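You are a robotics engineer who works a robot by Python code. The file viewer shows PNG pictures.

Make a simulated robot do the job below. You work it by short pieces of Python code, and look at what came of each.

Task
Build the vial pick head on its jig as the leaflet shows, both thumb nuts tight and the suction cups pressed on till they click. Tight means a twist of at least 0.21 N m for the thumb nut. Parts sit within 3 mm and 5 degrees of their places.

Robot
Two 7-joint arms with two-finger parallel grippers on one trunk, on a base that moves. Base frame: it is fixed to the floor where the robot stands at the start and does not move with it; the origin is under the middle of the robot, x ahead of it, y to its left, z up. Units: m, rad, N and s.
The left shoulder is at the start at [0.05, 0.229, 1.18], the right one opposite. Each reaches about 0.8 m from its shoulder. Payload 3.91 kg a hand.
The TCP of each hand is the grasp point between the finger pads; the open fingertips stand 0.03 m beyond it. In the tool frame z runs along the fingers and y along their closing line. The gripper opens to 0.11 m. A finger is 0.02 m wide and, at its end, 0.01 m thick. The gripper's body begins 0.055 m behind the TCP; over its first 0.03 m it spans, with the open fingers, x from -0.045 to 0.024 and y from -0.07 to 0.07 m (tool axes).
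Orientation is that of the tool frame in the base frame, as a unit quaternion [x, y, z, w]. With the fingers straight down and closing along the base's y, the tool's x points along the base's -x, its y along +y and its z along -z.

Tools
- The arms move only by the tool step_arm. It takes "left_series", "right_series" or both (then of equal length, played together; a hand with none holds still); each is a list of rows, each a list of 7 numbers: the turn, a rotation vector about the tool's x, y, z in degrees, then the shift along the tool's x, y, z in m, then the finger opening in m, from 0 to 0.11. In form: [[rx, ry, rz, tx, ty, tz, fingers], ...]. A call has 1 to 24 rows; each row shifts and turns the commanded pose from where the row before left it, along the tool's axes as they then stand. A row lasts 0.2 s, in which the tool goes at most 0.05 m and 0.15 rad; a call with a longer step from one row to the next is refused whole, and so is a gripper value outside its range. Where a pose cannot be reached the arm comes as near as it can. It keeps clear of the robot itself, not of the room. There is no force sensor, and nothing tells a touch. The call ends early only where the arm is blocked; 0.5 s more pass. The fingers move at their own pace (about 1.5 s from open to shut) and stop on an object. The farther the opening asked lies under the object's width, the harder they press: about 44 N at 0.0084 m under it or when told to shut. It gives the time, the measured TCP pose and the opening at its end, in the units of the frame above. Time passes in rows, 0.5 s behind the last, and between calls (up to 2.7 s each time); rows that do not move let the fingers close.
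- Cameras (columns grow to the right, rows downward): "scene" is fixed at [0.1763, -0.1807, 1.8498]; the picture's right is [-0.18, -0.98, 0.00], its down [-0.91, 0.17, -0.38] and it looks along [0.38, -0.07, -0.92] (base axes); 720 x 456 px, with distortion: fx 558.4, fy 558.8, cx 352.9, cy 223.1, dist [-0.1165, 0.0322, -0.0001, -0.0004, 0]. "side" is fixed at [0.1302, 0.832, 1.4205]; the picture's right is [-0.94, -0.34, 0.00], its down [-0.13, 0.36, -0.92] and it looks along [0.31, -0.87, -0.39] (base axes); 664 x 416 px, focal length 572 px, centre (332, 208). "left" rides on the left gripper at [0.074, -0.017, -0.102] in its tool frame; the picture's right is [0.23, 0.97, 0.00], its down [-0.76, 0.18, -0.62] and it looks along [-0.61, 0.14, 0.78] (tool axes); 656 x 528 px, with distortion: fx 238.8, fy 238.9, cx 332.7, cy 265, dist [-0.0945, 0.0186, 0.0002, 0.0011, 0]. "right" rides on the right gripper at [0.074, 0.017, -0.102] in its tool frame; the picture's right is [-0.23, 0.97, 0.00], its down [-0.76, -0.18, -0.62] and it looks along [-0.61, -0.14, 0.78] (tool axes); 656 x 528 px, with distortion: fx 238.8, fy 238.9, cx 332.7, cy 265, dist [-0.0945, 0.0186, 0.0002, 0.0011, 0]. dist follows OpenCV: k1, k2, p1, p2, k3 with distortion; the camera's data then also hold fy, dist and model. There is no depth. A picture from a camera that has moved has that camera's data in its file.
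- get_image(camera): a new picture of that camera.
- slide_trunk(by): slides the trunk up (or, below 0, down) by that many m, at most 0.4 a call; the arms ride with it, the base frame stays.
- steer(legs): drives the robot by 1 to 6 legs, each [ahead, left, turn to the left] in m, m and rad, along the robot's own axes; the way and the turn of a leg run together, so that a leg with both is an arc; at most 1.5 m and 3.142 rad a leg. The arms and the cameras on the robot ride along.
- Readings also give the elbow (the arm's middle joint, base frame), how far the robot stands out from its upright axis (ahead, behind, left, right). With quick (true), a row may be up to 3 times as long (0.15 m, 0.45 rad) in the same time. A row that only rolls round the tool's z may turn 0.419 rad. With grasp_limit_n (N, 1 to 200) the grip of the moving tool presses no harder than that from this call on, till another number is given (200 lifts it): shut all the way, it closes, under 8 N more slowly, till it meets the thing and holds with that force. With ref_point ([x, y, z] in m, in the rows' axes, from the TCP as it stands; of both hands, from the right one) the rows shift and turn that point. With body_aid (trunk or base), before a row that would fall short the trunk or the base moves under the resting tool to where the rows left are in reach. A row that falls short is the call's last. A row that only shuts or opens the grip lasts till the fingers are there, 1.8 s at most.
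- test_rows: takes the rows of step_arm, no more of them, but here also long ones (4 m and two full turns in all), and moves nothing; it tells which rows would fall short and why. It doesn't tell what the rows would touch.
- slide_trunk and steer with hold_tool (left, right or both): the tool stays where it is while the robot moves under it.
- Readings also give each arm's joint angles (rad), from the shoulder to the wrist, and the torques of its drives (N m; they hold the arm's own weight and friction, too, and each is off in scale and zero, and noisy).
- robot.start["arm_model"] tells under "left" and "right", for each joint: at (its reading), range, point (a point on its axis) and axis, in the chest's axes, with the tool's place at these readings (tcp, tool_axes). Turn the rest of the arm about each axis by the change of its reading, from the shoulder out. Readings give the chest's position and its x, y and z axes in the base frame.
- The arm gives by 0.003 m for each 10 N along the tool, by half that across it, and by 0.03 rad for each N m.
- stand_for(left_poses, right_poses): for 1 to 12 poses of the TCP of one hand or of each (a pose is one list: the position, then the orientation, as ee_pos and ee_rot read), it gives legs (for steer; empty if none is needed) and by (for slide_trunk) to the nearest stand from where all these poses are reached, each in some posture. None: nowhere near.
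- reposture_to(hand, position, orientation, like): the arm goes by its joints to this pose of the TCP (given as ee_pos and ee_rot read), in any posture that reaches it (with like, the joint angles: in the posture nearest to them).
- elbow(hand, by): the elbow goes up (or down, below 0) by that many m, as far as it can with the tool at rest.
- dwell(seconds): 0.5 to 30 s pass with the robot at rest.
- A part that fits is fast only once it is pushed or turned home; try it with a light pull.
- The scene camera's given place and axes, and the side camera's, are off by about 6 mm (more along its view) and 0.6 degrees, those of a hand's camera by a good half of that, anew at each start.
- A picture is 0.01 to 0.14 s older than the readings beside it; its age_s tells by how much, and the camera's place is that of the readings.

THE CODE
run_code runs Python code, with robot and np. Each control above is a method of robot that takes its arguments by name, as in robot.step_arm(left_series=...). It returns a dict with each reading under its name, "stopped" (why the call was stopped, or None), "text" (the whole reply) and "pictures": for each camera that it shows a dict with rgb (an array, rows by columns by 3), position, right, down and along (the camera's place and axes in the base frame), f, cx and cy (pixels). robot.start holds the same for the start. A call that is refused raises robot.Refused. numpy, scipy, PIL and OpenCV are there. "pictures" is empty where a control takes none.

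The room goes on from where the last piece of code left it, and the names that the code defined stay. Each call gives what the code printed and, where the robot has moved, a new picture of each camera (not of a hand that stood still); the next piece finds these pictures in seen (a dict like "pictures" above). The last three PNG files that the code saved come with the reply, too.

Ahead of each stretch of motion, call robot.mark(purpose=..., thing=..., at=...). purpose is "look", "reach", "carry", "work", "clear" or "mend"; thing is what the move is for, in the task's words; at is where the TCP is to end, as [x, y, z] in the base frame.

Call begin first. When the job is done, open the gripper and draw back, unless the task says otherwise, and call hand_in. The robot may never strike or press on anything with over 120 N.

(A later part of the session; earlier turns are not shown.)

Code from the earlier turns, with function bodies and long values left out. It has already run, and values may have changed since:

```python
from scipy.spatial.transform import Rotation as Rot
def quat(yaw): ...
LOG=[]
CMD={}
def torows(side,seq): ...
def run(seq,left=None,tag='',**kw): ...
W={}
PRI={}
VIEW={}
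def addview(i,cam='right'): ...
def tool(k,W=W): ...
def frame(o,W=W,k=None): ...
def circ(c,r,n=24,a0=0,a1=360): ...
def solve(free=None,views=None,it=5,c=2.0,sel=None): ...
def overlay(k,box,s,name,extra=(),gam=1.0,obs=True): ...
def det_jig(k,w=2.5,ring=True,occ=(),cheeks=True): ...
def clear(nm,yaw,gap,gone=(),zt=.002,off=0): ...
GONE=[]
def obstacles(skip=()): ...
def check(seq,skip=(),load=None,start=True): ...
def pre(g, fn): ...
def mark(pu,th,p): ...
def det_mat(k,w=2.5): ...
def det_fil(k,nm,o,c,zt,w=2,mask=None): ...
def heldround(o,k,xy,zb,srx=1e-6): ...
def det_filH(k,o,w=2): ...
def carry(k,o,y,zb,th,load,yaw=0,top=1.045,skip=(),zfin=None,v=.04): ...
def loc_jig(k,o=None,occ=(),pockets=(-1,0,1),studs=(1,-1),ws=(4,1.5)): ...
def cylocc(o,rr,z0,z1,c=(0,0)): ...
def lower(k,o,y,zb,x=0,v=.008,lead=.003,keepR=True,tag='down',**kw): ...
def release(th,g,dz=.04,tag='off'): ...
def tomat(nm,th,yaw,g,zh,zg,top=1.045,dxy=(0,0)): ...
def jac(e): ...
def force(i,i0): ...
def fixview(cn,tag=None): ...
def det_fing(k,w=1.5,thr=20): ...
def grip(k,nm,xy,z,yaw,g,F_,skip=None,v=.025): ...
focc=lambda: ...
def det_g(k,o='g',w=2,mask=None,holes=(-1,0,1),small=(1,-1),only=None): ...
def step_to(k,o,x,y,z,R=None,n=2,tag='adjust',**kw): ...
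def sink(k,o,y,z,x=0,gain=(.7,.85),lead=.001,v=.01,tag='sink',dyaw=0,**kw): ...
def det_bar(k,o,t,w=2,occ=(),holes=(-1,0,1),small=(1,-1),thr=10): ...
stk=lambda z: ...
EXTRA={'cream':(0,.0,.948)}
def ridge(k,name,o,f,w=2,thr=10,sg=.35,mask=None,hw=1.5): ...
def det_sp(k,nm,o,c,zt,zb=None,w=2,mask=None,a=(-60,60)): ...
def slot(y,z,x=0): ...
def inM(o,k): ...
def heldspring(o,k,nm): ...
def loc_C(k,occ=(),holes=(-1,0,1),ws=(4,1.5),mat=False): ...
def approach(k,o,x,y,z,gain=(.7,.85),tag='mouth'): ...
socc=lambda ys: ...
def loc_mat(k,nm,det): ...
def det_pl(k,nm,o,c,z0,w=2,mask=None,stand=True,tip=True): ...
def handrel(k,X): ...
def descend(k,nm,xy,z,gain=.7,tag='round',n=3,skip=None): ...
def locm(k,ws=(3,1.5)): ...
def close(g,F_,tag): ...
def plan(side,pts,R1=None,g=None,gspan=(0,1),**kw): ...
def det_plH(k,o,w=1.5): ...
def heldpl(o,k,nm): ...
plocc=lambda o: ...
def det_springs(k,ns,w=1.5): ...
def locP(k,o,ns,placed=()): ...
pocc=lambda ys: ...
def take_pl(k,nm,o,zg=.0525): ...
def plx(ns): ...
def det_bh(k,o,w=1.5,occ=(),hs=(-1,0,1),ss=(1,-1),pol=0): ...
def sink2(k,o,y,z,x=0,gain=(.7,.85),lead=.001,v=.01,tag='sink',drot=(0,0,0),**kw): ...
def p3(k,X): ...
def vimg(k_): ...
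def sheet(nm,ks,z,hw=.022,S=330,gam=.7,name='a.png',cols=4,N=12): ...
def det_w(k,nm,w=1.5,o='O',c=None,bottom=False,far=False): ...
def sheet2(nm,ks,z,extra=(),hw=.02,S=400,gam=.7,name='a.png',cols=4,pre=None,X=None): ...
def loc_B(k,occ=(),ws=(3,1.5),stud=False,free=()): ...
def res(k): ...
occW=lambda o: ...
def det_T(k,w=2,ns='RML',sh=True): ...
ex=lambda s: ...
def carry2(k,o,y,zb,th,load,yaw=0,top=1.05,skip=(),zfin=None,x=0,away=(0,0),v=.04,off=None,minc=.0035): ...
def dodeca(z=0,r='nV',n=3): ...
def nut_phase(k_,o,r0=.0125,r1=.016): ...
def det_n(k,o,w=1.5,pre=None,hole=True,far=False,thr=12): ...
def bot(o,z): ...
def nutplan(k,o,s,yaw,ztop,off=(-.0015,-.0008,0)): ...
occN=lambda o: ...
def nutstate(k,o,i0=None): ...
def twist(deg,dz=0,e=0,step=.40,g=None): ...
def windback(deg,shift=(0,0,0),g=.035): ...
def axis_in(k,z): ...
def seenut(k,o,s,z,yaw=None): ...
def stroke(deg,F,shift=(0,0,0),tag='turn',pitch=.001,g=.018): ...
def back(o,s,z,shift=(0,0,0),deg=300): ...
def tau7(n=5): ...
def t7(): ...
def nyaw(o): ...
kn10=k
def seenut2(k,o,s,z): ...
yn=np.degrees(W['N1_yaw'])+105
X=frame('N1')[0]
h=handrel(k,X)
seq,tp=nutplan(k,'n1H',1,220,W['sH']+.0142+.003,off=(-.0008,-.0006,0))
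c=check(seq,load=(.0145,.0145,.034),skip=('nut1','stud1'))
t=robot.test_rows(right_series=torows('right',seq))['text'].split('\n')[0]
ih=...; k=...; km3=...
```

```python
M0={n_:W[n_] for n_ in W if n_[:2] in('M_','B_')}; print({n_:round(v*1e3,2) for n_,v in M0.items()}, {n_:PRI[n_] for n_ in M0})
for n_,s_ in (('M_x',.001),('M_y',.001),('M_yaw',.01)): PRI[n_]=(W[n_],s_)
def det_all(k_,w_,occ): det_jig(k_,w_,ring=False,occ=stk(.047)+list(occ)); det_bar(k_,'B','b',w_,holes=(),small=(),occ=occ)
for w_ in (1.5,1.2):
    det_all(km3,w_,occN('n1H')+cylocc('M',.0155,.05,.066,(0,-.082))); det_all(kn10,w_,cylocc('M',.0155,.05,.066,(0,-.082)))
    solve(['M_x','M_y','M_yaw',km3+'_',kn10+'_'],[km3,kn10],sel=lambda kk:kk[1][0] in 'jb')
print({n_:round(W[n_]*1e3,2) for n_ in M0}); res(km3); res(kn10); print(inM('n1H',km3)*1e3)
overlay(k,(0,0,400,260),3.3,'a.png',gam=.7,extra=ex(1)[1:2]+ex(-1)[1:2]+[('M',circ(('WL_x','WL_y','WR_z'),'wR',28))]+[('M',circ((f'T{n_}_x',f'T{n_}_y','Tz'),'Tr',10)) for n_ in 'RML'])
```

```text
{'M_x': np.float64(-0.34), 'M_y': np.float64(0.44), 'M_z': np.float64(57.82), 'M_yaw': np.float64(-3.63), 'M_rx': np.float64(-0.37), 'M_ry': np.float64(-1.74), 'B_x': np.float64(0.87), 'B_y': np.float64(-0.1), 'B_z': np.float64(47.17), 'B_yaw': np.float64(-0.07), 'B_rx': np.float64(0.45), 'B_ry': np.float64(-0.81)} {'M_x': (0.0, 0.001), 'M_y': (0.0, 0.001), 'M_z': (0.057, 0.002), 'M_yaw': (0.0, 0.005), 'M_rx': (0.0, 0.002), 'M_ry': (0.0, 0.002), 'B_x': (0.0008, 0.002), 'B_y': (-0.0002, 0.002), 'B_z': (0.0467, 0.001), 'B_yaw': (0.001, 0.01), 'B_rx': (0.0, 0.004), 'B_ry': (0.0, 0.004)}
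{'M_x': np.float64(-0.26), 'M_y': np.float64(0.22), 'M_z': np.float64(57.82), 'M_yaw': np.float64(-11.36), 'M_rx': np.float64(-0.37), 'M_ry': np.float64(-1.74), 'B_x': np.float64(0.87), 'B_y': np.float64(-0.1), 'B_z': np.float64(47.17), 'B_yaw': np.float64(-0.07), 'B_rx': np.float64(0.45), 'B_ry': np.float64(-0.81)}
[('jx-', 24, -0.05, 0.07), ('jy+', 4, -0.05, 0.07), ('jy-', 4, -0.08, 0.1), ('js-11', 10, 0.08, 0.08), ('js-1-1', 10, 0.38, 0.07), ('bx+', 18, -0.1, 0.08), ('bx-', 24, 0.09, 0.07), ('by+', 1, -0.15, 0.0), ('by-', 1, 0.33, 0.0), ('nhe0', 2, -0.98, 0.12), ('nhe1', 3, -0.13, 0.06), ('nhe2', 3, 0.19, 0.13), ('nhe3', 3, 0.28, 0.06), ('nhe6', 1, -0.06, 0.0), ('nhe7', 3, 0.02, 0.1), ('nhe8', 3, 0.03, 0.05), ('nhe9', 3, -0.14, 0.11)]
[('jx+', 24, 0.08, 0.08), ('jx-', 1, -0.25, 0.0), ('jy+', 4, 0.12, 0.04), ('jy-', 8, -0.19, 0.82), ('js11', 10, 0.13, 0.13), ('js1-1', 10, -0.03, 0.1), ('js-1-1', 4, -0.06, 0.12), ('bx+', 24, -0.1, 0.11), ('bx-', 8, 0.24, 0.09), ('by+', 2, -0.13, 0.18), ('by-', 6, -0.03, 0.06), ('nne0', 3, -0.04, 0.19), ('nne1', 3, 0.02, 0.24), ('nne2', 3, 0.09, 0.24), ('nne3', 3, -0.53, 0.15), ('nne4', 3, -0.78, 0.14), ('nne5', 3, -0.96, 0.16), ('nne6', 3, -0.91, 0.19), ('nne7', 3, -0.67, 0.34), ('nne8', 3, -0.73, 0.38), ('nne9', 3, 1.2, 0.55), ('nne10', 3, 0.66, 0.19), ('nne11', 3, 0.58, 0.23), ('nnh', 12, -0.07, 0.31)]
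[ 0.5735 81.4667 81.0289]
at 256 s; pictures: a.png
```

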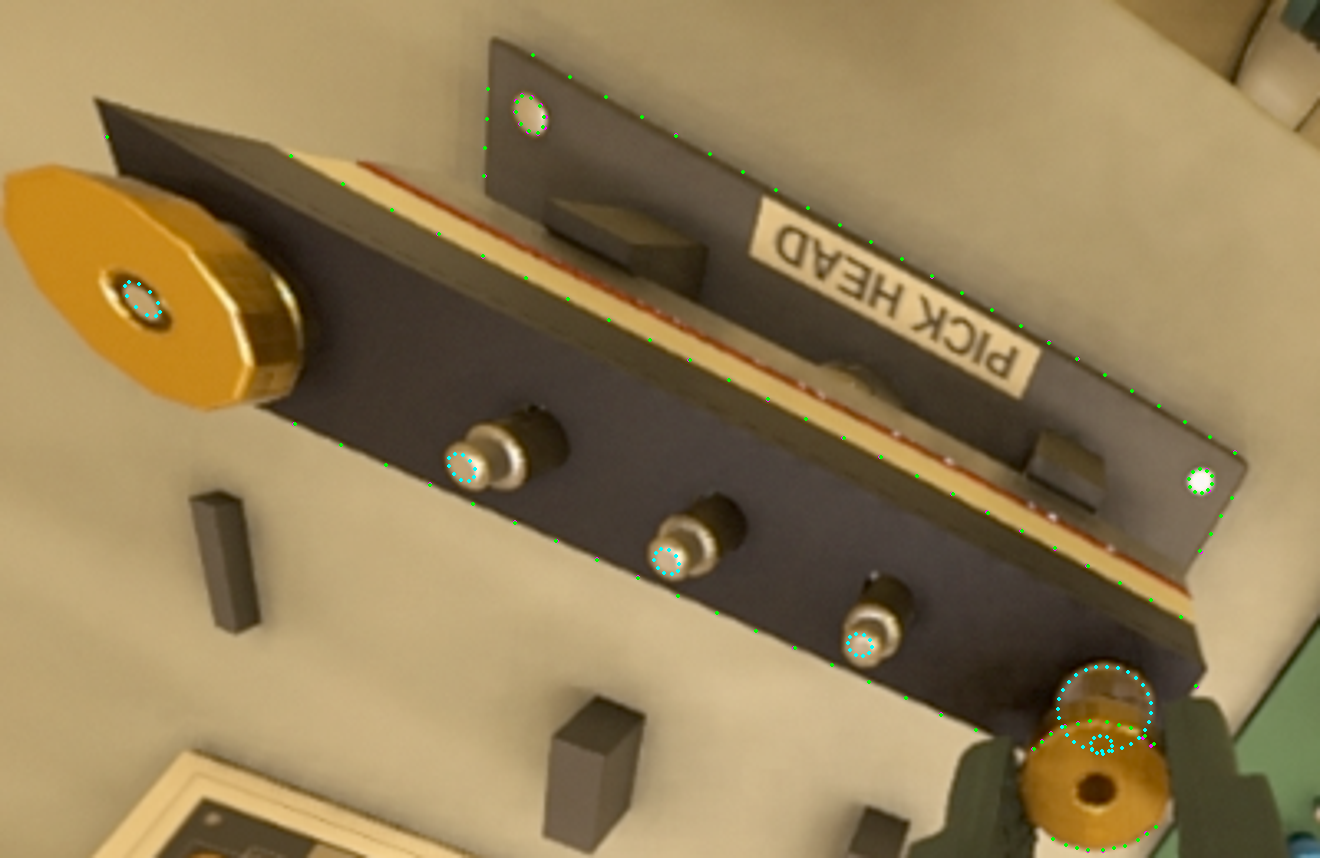

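```python
k=sink2(k,'n1H',W['sY'],.0690,x=0,gain=(.7,.8),v=.004,lead=.0007,drot=(.003,.001,0)); km4=k
nutstate(k,'n1H',ih)
overlay(k,(280,170,400,280),8,'a.png',gam=.7,extra=ex(1)[1:2]+[('M',circ(('WL_x','WL_y','WR_z'),'wR',28))])
```

```text
shift mm [ -0.39   0.49 -12.03]
127 sink t 257.1 cmd [ 0.5061 -0.1627  1.0187] meas-cmd mm [-0.1 -0.6 -0.2] rot mrad [ 2. -3. -2.] gap 0.0268
   q [1.452, 0.906, -1.627, 2.166, -1.717, 1.485, -2.566] tau [9.45, -0.63, 5.55, 0.49, -0.36, -0.67, 0.01] elbow [0.399, -0.4432, 1.235] chest 1.2615
force on tool N [-2.5 -2.8  3.8] rest [-0.09  0.57 -0.02  0.6  -0.03 -0.02  0.02] dtau7 0.02
held fit rms 0.45 21 nut top in M [-0.32 82.47 70.11] tilt [ 1.5 -3.8 -0. ]
at 257 s; pictures: scene, right, side, a.png
```

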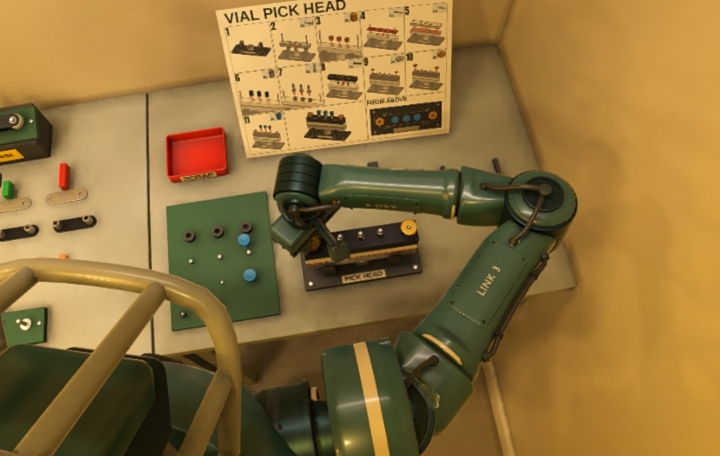

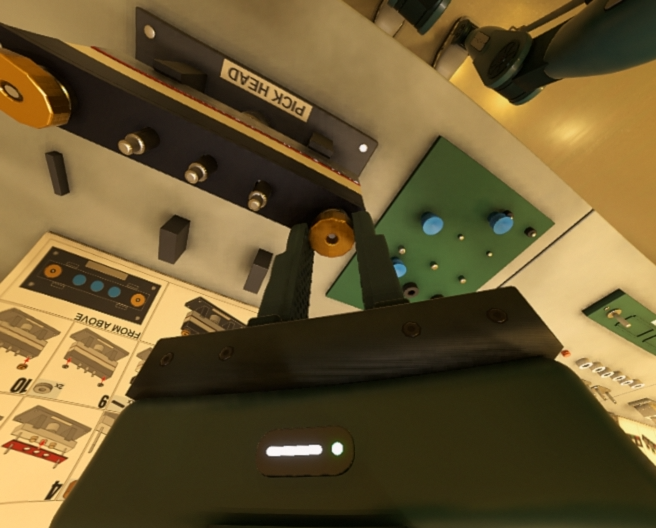

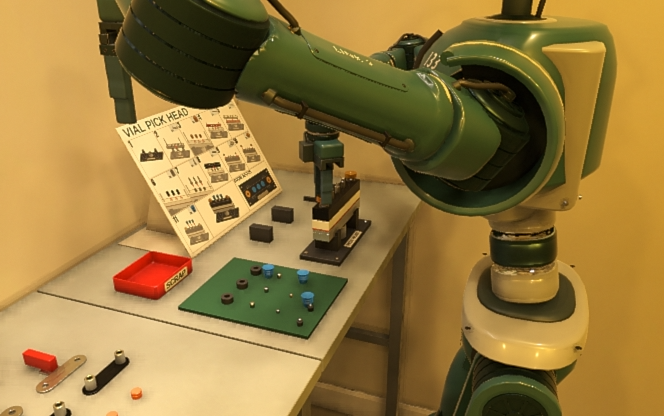

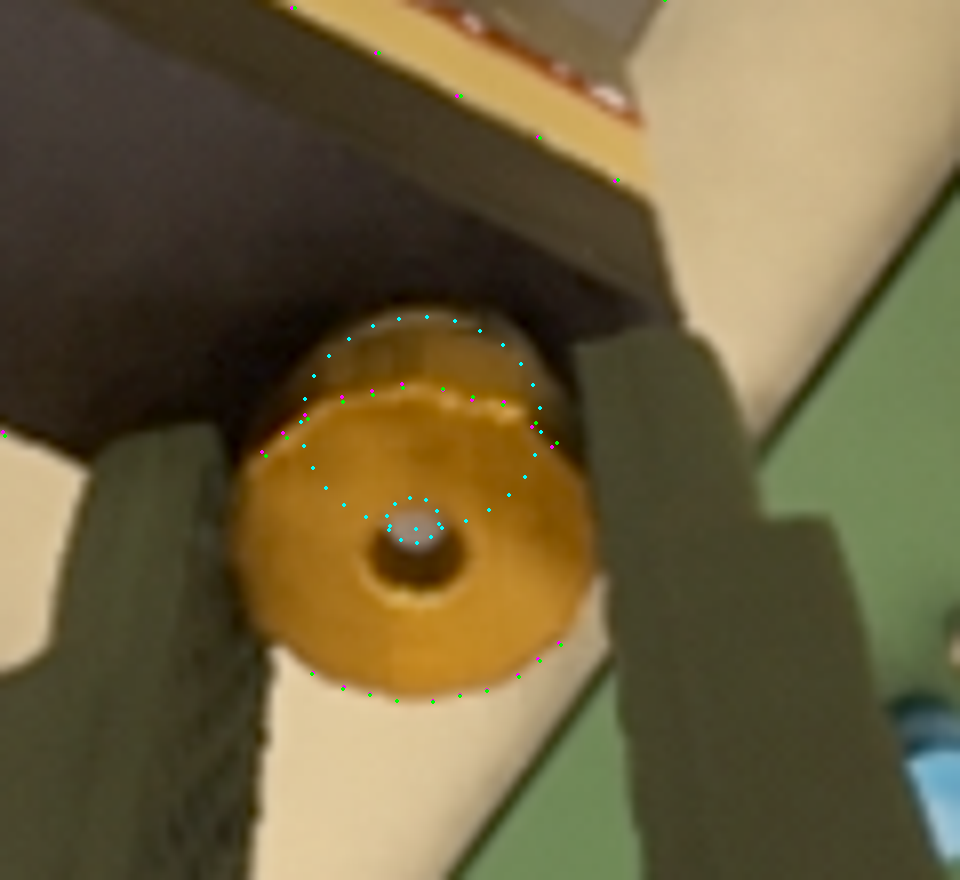

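```python
mark('work','thumb nut',CMD['right'][0]+[0,0,-.004])
S=twist(300,.0007,.00074); sh=np.array([-.0003,-.0004,0])
run([(p+sh*min(1,(i+1)/3),R,g_) for i,(p,R,g_) in enumerate(S)],tag='turn 1'); k=addview(len(LOG)-1); km5=k
nutstate(k,'n1H',ih); a,zt=axis_in(k,.064); off=a[:2]-[0,W['sY']]; print('axis off',off*1e3)
overlay(k,(280,170,400,280),8,'a.png',gam=.7)
if inM('n1H',k)[2]<.0696:
    k,off,ov=back('NL',1,.069,np.r_[-.6*off,.0012]); i0=len(LOG)-1
    overlay(k,(280,170,400,280),8,'b.png',gam=.7)
```

```text
128 turn 1 t 260.5 cmd [ 0.5051 -0.1629  1.018 ] meas-cmd mm [ 0.2 -0.5 -0.9] rot mrad [ 0. -4. -6.] gap 0.0267
   q [1.265, 0.901, -1.412, 2.171, -1.777, 1.607, 2.656] tau [8.71, 0.39, 4.96, 1.22, 0.09, -0.07, -0.03] elbow [0.3913, -0.4426, 1.2035] chest 1.2591
force on tool N [ 0.7 -0.4  2.9] rest [-0.34  0.93  0.07  0.78 -0.04 -0.03 -0.02] dtau7 -0.02
held fit rms 0.34 20 nut top in M [ 0.   82.34 68.39] tilt [ 1.  -2.4 -0. ]
axis off [0.0449 1.0428]
129 wind back t 264.3 cmd [ 0.505  -0.1635  1.0192] meas-cmd mm [ 0.3  0.5 -1.6] rot mrad [0. 2. 2.] gap 0.0346
   q [1.473, 0.904, -1.644, 2.168, -1.703, 1.482, -2.567] tau [9.72, 0.76, 5.62, 0.25, -0.09, -0.05, -0.04] elbow [0.3988, -0.4415, 1.2349] chest 1.2588
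NL mm [-0.31, 82.2, 69.25] flats off pads deg -1.3 rms 0.35 31 | tool axis off stud [-0.8   1.41] tcp over top 20.34
at 264 s; pictures: scene, right, side, a.png, b.png
```

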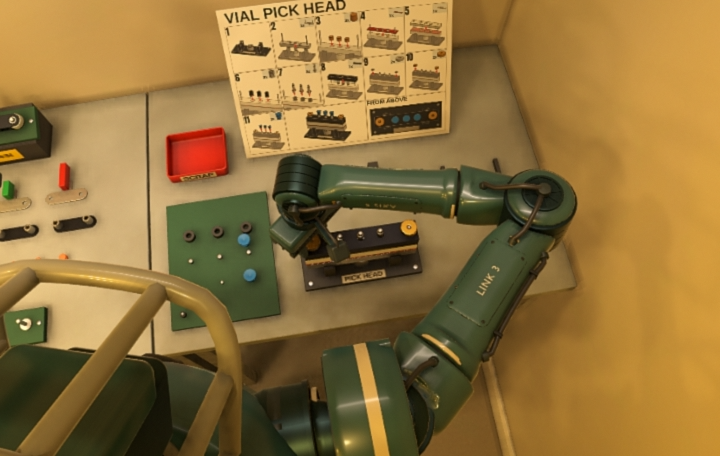

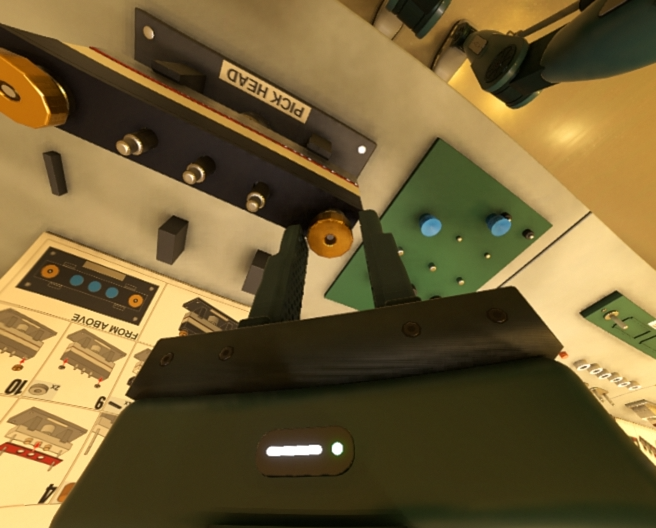

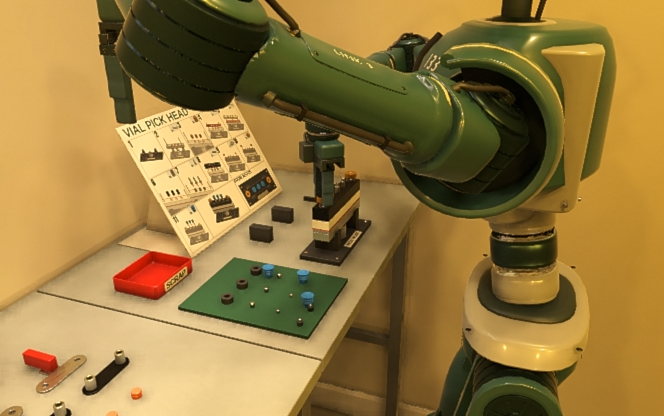

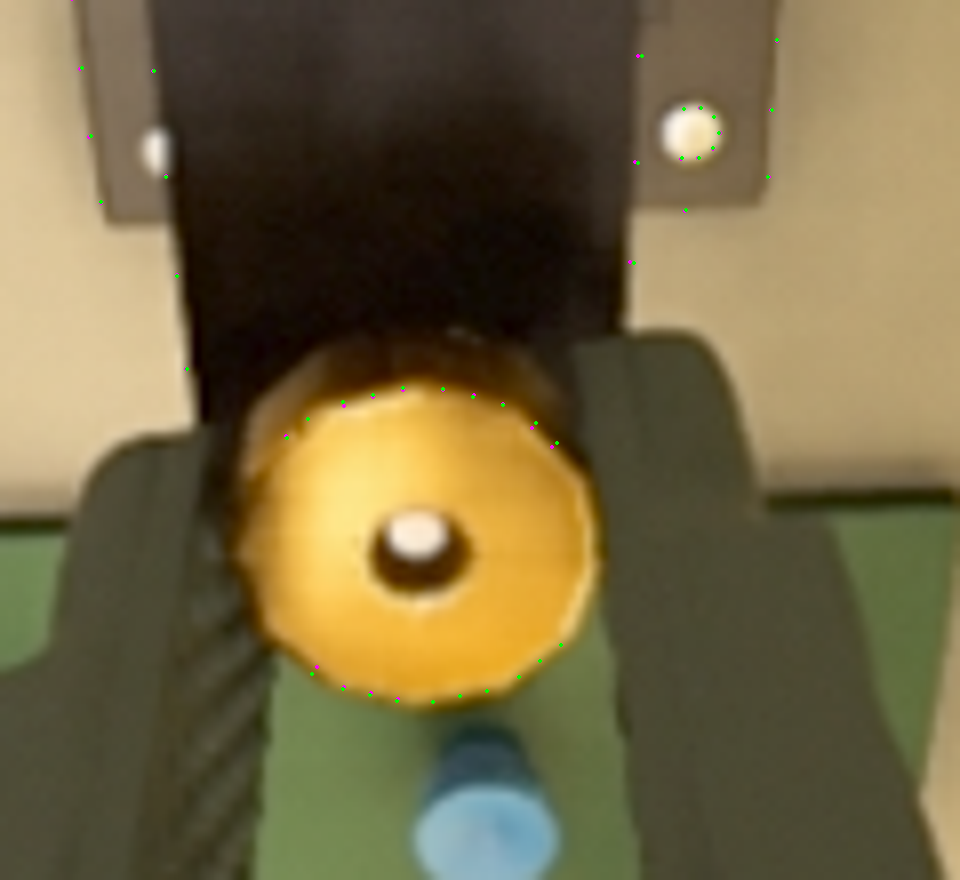

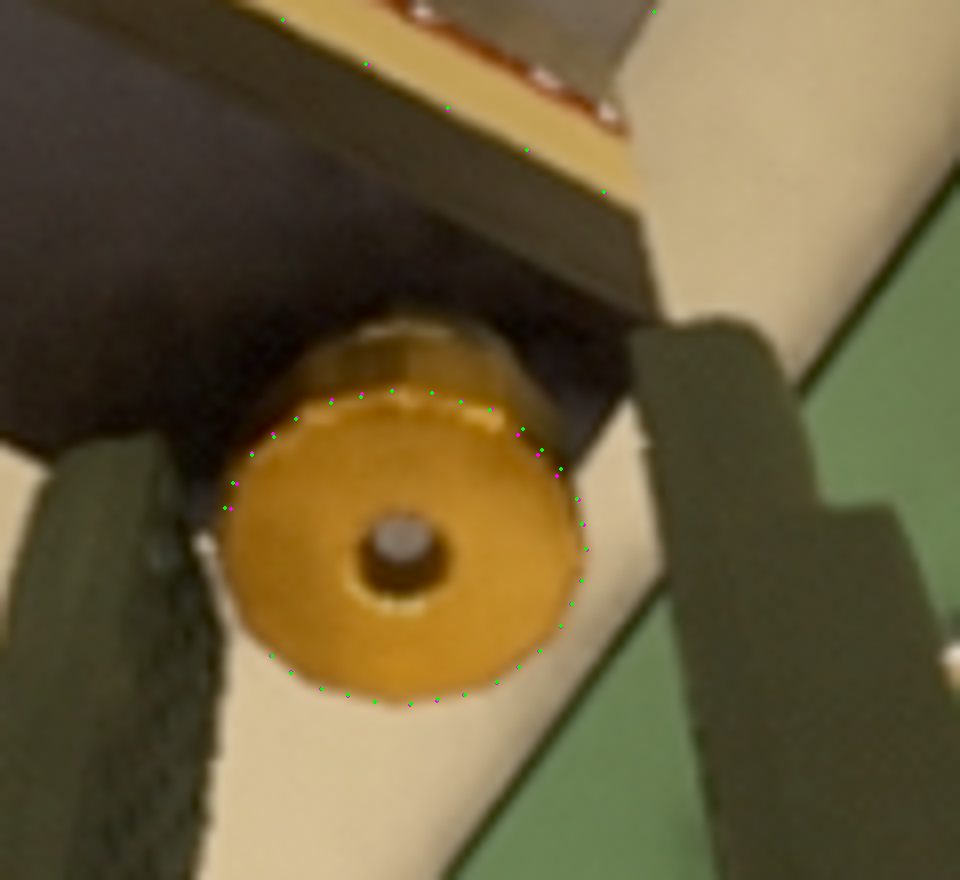

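```python
def stroke2(deg,F,shift=(0,0,0),tag='turn',pitch=.001,g=.018):
    sv=CMD['right']; sh=np.array(shift,float); p1=sv[0]+sh; big=np.linalg.norm(sh)>.0007
    CMD['right']=[p1 if big else sv[0],sv[1],g]; S=twist(deg,pitch*deg/360); CMD['right']=sv
    if big: seq=[(p1,sv[1],sv[2]),(p1,sv[1],g)]+S
    else: seq=[(sv[0],sv[1],g)]+[(p+sh*min(1,(i+1)/3),R,g_) for i,(p,R,g_) in enumerate(S)]
    run(seq,tag=tag,grasp_limit_n=F); return addview(len(LOG)-1)
zs=[W['NL_z']]; sh=np.array([.0004,-.001,-.0005])
for j in (2,3,4):
    k=stroke2(300,12,sh,f'turn {j}'); force(len(LOG)-1,i0); off1,ov=seenut(k,'NL',1,zs[-1]-.0008)
    if t7()>.14: break
    k,off,ov=back('NL',1,zs[-1]-.0008,np.r_[-.4*off1,0]); i0=len(LOG)-1; zs.append(W['NL_z'])
    sh=np.r_[-.5*off,np.clip(.019-ov,-.0005,.0005)]
    if not(.0004<zs[-2]-zs[-1]<.0013) or np.linalg.norm(off)>.0016: break
print(j,np.array(zs)*1e3)
overlay(k,(280,170,400,280),8,'b.png',gam=.7)
```

```text
130 turn 2 t 268.7 cmd [ 0.5054 -0.1645  1.0178] meas-cmd mm [ 0.7  1.8 -0.8] rot mrad [-5.  0. -3.] gap 0.0266
   q [1.274, 0.901, -1.421, 2.164, -1.766, 1.606, 2.649] tau [10.04, 0.97, 4.87, 0.32, -0.39, -0.14, 0.03] elbow [0.3926, -0.4427, 1.2017] chest 1.2586
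force on tool N [-1.5  0.   2. ] rest [ 0.59  0.1  -0.5   0.57 -0.03 -0.01  0.07] dtau7 0.07
NL mm [-0.18, 82.82, 67.93] flats off pads deg -0.2 rms 0.36 22 | tool axis off stud [0.13 0.36] tcp over top 20.63
131 wind back t 272.5 cmd [ 0.5054 -0.1647  1.0178] meas-cmd mm [-0.2  1.  -3.1] rot mrad [ 1. -2.  2.] gap 0.0347
   q [1.473, 0.908, -1.649, 2.169, -1.709, 1.471, -2.567] tau [10.34, -0.07, 5.8, 0.52, 0.03, 0.06, -0.06] elbow [0.3968, -0.4432, 1.2388] chest 1.2583
NL mm [-0.14, 82.5, 68.04] flats off pads deg 0.5 rms 0.36 32 | tool axis off stud [-0.33  0.78] tcp over top 19.18
132 turn 3 t 276.7 cmd [ 0.5056 -0.165   1.0168] meas-cmd mm [ 0.1  0.7 -1.9] rot mrad [ 3. -1. -3.] gap 0.0265
   q [1.258, 0.904, -1.414, 2.164, -1.775, 1.595, 2.646] tau [10.43, 2.66, 6.36, -0.05, -0.52, 0.2, 0.03] elbow [0.3926, -0.4437, 1.2019] chest 1.2598
force on tool N [-2.4  2.   0.1] rest [-0.47  1.88  0.27  0.35  0.01 -0.07  0.09] dtau7 0.09
NL mm [-0.09, 82.96, 66.54] flats off pads deg 3.8 rms 0.28 21 | tool axis off stud [0.07 0.72] tcp over top 19.78
133 wind back t 280.5 cmd [ 0.5055 -0.1653  1.0168] meas-cmd mm [-0.9  0.8 -3. ] rot mrad [ 3. -1. -2.] gap 0.0345
   q [1.484, 0.909, -1.662, 2.169, -1.705, 1.464, -2.567] tau [10.3, 0.03, 5.7, 0.39, -0.04, 0.06, 0.01] elbow [0.3978, -0.4448, 1.2372] chest 1.2582
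NL mm [0.21, 82.66, 66.87] flats off pads deg 1.7 rms 0.34 36 | tool axis off stud [-0.44 -0.  ] tcp over top 19.7
134 turn 4 t 284.9 cmd [ 0.5057 -0.1653  1.0155] meas-cmd mm [-0.3  1.6 -1.4] rot mrad [-3. -4. -6.] gap 0.0266
   q [1.269, 0.902, -1.424, 2.166, -1.777, 1.599, 2.653] tau [9.36, 0.91, 5.7, 0.15, -0.51, -0.15, 0.04] elbow [0.3948, -0.4418, 1.1985] chest 1.2579
force on tool N [-2.5 -0.2  3. ] rest [-0.62  0.8   0.3   0.56 -0.03 -0.02  0.03] dtau7 0.03
NL mm [-0.0, 83.02, 65.78] flats off pads deg 5.2 rms 0.29 21 | tool axis off stud [0.23 0.13] tcp over top 19.64
135 wind back t 288.8 cmd [ 0.5057 -0.1654  1.0155] meas-cmd mm [ 0.5  0.5 -4.2] rot mrad [-4.  1.  6.] gap 0.0347
   q [1.461, 0.902, -1.662, 2.159, -1.724, 1.463, -2.573] tau [9.89, -0.17, 5.65, 0.52, -0.05, -0.04, 0.02] elbow [0.4, -0.4416, 1.2403] chest 1.2623
NL mm [0.1, 82.7, 66.09] flats off pads deg 1.0 rms 0.31 33 | tool axis off stud [-0.14  0.24] tcp over top 17.69
4 [69.254  68.0389 66.8691 66.0858]
at 289 s; pictures: scene, right, side, b.png
```

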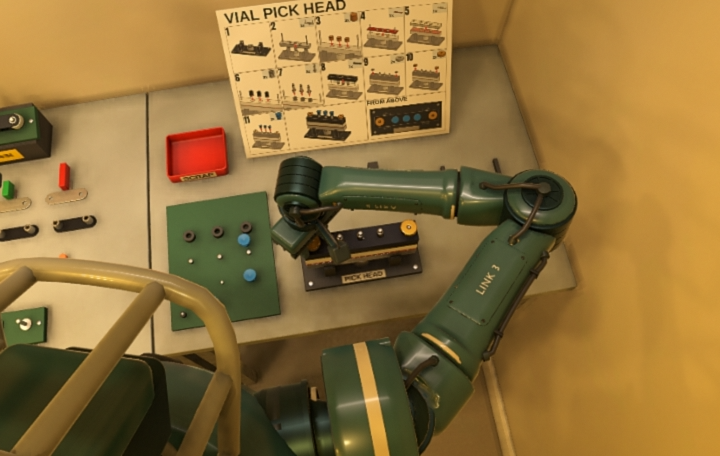

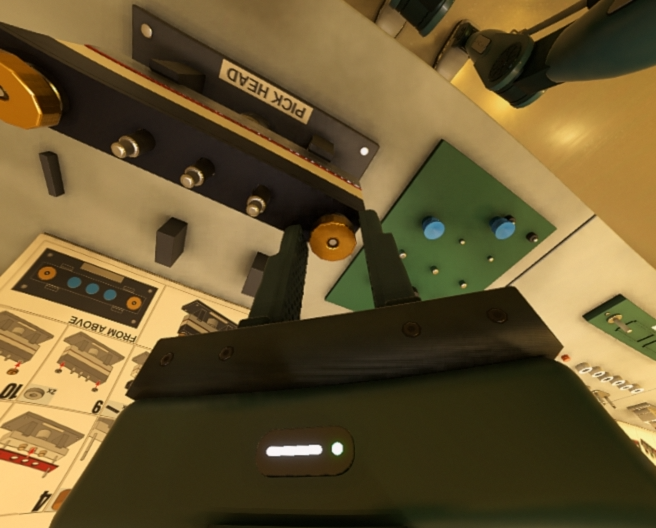

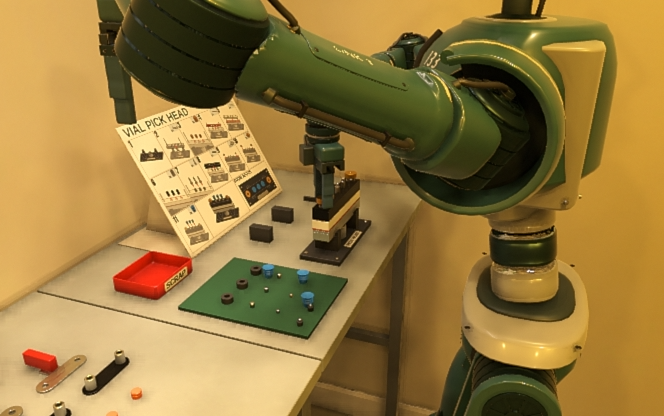

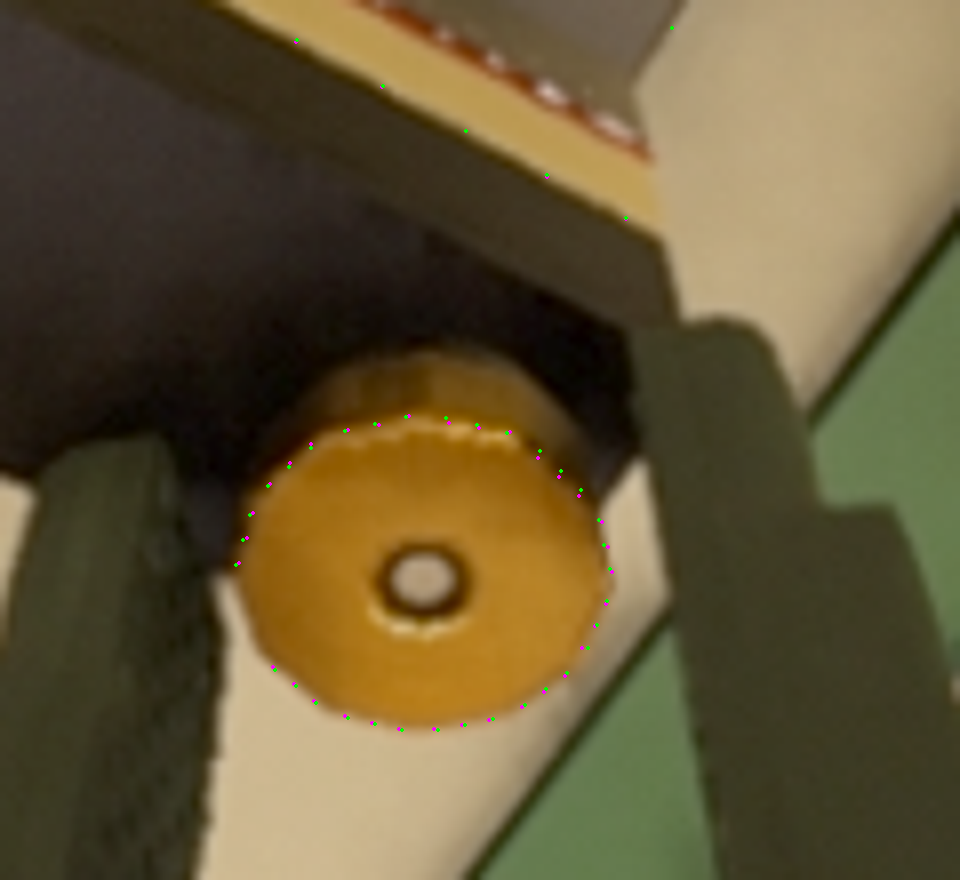

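```python
k=stroke2(200,30,(.0001,-.0001,0),'turn 5'); TOT=1400; force(len(LOG)-1,i0); seenut(k,'NL',1,.0656)
def lag(k,o):
    p,R=tool(k); ty=np.arctan2(R[1,0],R[0,0])-np.arctan2(frame('M')[1][1,0],frame('M')[1][0,0])+np.radians(15); return np.degrees(W[o+'_yaw']-ty)
while TOT<1500 and t7()<.12 and LOG[-1]['r']['right_finger_gap']<.02675:
    k=stroke(20,30,tag='turn 5'); TOT+=20; force(len(LOG)-1,i0)
seenut(k,'NL',1,.0654); print(TOT)
overlay(k,(280,170,400,280),8,'b.png',gam=.7)
```

```text
136 turn 5 t 291.8 cmd [ 0.5058 -0.1655  1.0149] meas-cmd mm [ 0.2  0.6 -4.1] rot mrad [-5.  1. -1.] gap 0.0261
   q [1.339, 0.906, -1.517, 2.161, -1.758, 1.545, 0.911] tau [11.16, 0.87, 6.84, 0.32, -0.67, 0.1, 0.05] elbow [0.3946, -0.4426, 1.2151] chest 1.2607
force on tool N [-2.7  1.7 -2.8] rest [-0.27  0.34  0.06  0.61 -0.04 -0.01  0.03] dtau7 0.03
NL mm [0.14, 82.19, 65.82] flats off pads deg 0.0 rms 0.18 20 | tool axis off stud [0.09 0.07] tcp over top 17.7
137 turn 5 t 292.4 cmd [ 0.5058 -0.1655  1.0149] meas-cmd mm [ 0.3  1.6 -3.5] rot mrad [-5.  1.  0.] gap 0.0261
   q [1.318, 0.904, -1.492, 2.164, -1.768, 1.559, 1.257] tau [11.11, 0.74, 6.83, 0.79, -0.3, 0.14, -0.01] elbow [0.3957, -0.4419, 1.2086] chest 1.2607
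force on tool N [-0.8  1.3 -4. ] rest [-0.22  0.44  0.06  0.45 -0.02 -0.01 -0.03] dtau7 -0.03
138 turn 5 t 293.0 cmd [ 0.5058 -0.1655  1.0148] meas-cmd mm [ 0.7  1.6 -3.3] rot mrad [-2.  3. -1.] gap 0.0261
   q [1.293, 0.904, -1.464, 2.161, -1.772, 1.569, 1.599] tau [11.44, 1.61, 7.0, 0.46, -0.59, -0.01, 0.11] elbow [0.3934, -0.4447, 1.2031] chest 1.2608
force on tool N [-2.5  1.3 -3.5] rest [-0.16  1.25  0.01  0.57 -0.02 -0.04  0.09] dtau7 0.09
139 turn 5 t 293.8 cmd [ 0.5058 -0.1655  1.0148] meas-cmd mm [ 0.4  1.7 -3.5] rot mrad [0. 2. 2.] gap 0.0261
   q [1.292, 0.906, -1.464, 2.164, -1.773, 1.569, 1.948] tau [9.94, 0.92, 6.26, 0.6, -0.14, 0.02, 0.21] elbow [0.3934, -0.4447, 1.2031] chest 1.2604
force on tool N [-0.3  0.6 -1.3] rest [-0.42  0.87  0.26  0.17  0.   -0.03  0.19] dtau7 0.19
NL mm [-0.23, 83.12, 65.02] flats off pads deg -1.2 rms 0.29 20 | tool axis off stud [0.17 0.46] tcp over top 18.51
1460
at 294 s; pictures: scene, right, side, b.png
```

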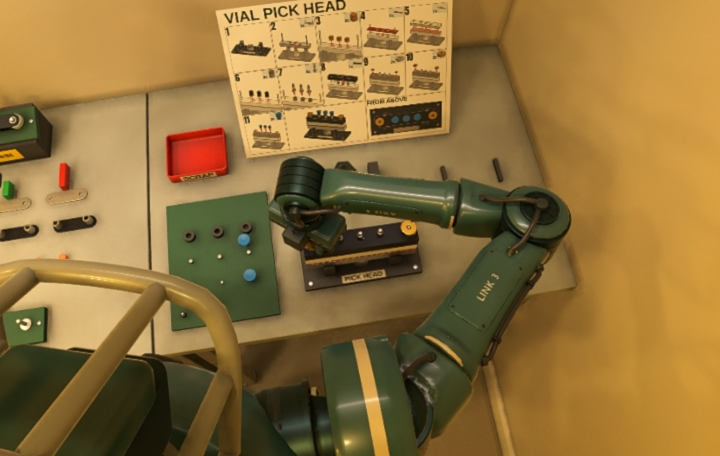

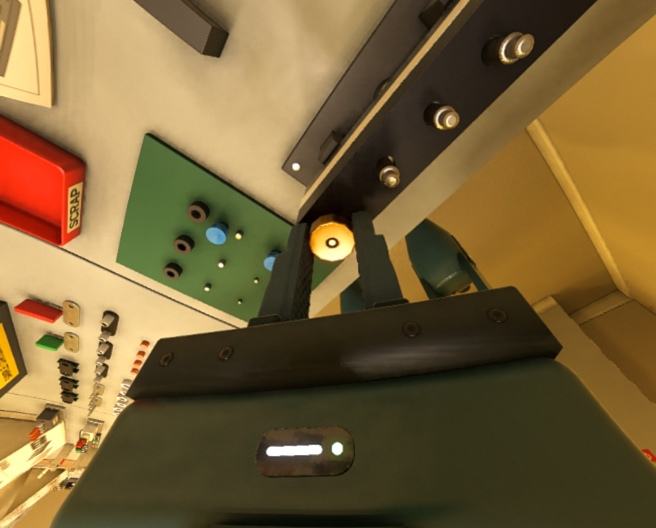

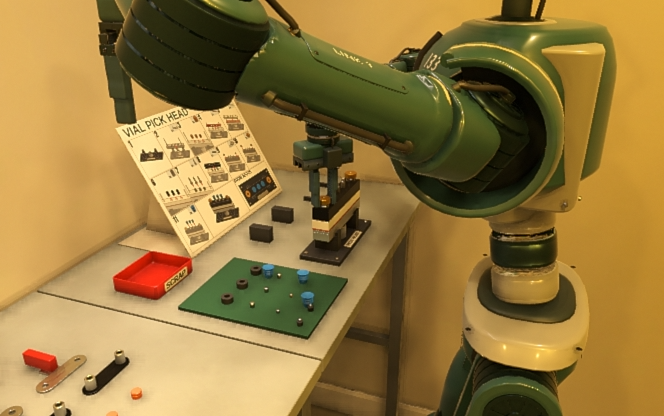

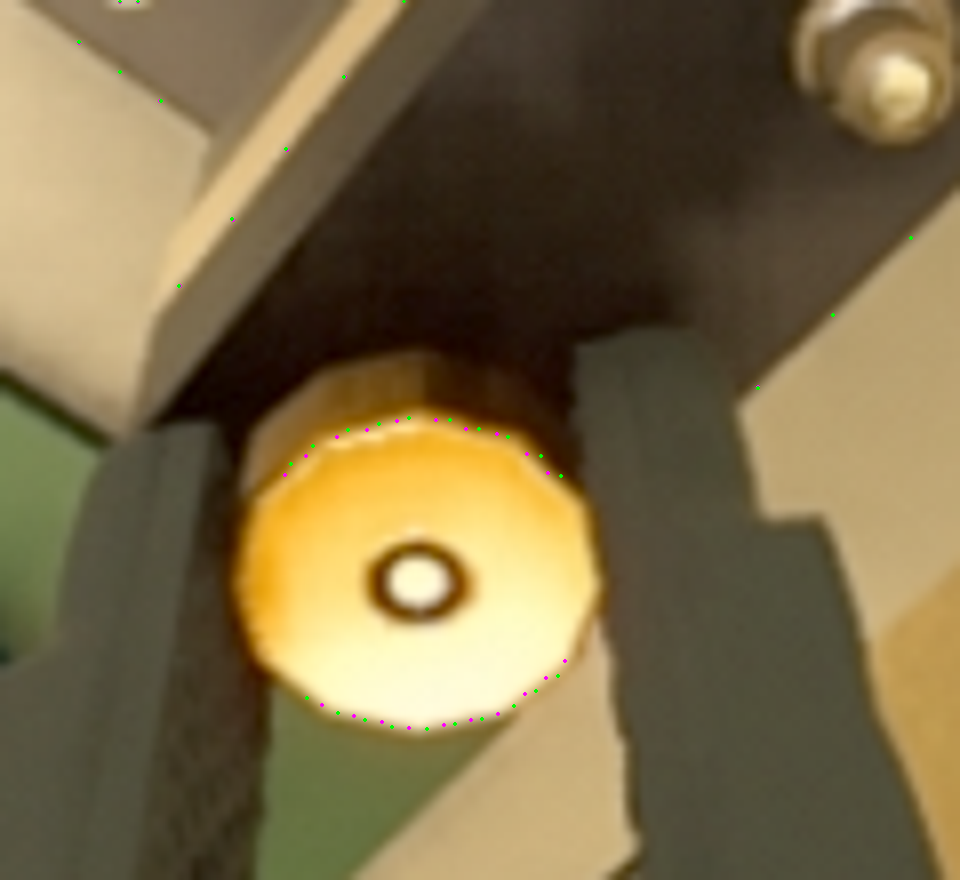

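```python
k=stroke(14,30,tag='tighten'); TOT+=14; force(len(LOG)-1,i0); seenut(k,'NL',1,.0654)
overlay(k,(280,170,400,280),8,'b.png',gam=.7,obs=False)
```

```text
140 tighten t 294.4 cmd [ 0.5058 -0.1655  1.0147] meas-cmd mm [ 0.8  1.3 -3.4] rot mrad [-0. -0.  7.] gap 0.0263
   q [1.276, 0.904, -1.443, 2.161, -1.778, 1.581, 2.183] tau [10.03, 1.7, 6.16, 0.89, -0.29, -0.26, 0.32] elbow [0.3913, -0.4419, 1.1998] chest 1.2604
force on tool N [-1.4 -0.4 -0.3] rest [-0.31  1.94  0.1   0.66 -0.01 -0.07  0.3 ] dtau7 0.3
NL mm [0.1, 82.7, 65.56] flats off pads deg 3.2 rms 0.35 21 | tool axis off stud [0.45 0.08] tcp over top 17.69
at 294 s; pictures: scene, right, side, b.png
```

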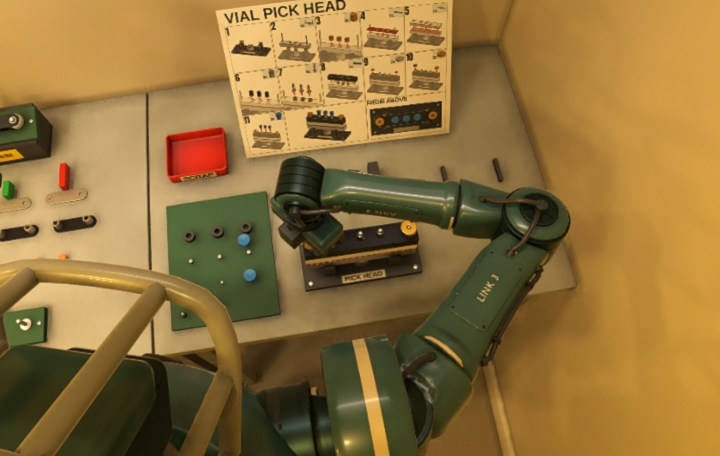

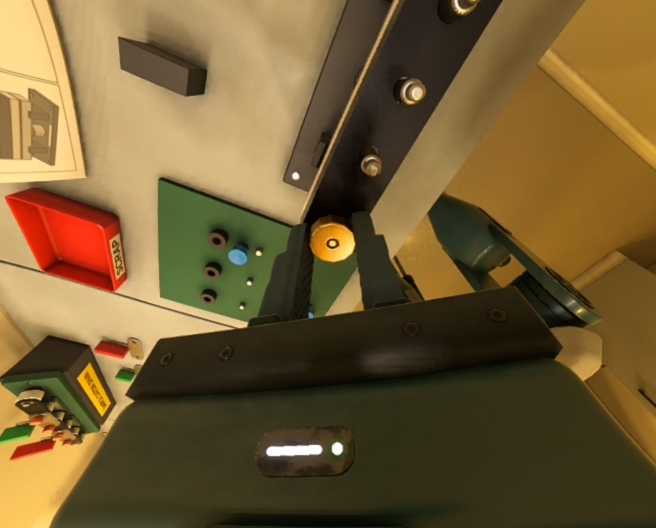

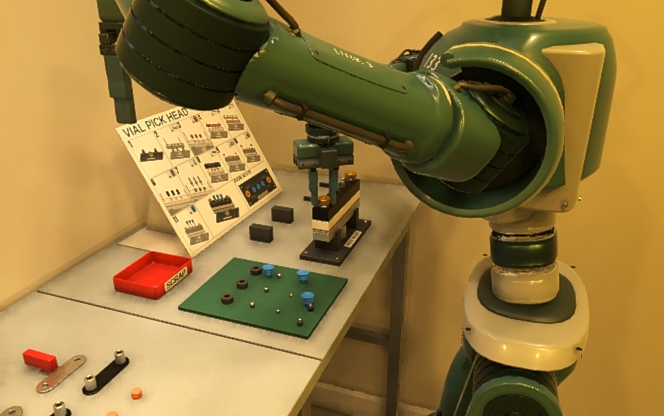

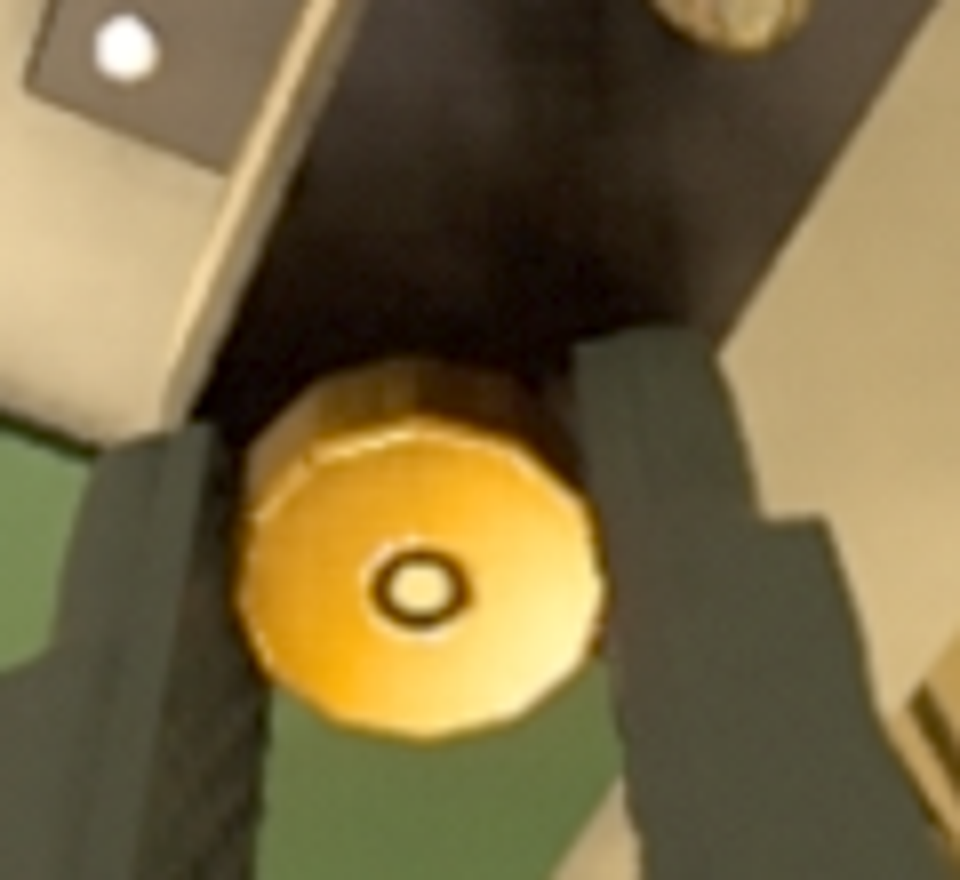

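```python
k=stroke(5,36,tag='tighten'); TOT+=5; force(len(LOG)-1,i0); seenut(k,'NL',1,.0654)
overlay(k,(280,170,400,280),8,'b.png',gam=.7,obs=False)
if t7()>.24:
    k=release('thumb nut',.034,dz=.033); km9=k
    EXTRA['NL']=(.082,.0145,.9935)
KS=[k_ for k_ in VIEW if k_.startswith('right') and tool(k_)[0][1]>-.12]
sheet('cup1',KS,.878,name='a.png',hw=.02,N=16); sheet('cup3',KS,.878,name='c.png',hw=.02,N=16)
```

```text
141 tighten t 295.1 cmd [ 0.5058 -0.1655  1.0147] meas-cmd mm [ 0.7  1.3 -3.4] rot mrad [ 1. -1. 10.] gap 0.0262
   q [1.271, 0.904, -1.438, 2.162, -1.78, 1.585, 2.265] tau [9.65, 1.36, 5.8, 0.76, -0.02, -0.09, 0.35] elbow [0.3918, -0.4417, 1.2012] chest 1.2604
force on tool N [ 0.1  0.  -0.1] rest [-0.24  1.53  0.15  0.21  0.01 -0.06  0.33] dtau7 0.33
NL mm [0.18, 82.76, 65.55] flats off pads deg 2.1 rms 0.28 20 | tool axis off stud [ 0.47 -0.18] tcp over top 17.88
142 off thumb nut t 296.4 cmd [ 0.5058 -0.1655  1.0477] meas-cmd mm [ 1.1 -0.  -2.8] rot mrad [-1. -2.  1.] gap 0.0339
   q [1.328, 0.909, -1.384, 2.182, -1.695, 1.648, 2.285] tau [10.11, 1.02, 5.63, 0.67, 0.03, -0.02, -0.08] elbow [0.3951, -0.4451, 1.2144] chest 1.2604
at 296 s; pictures: scene, right, side, b.png, a.png, c.png
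```

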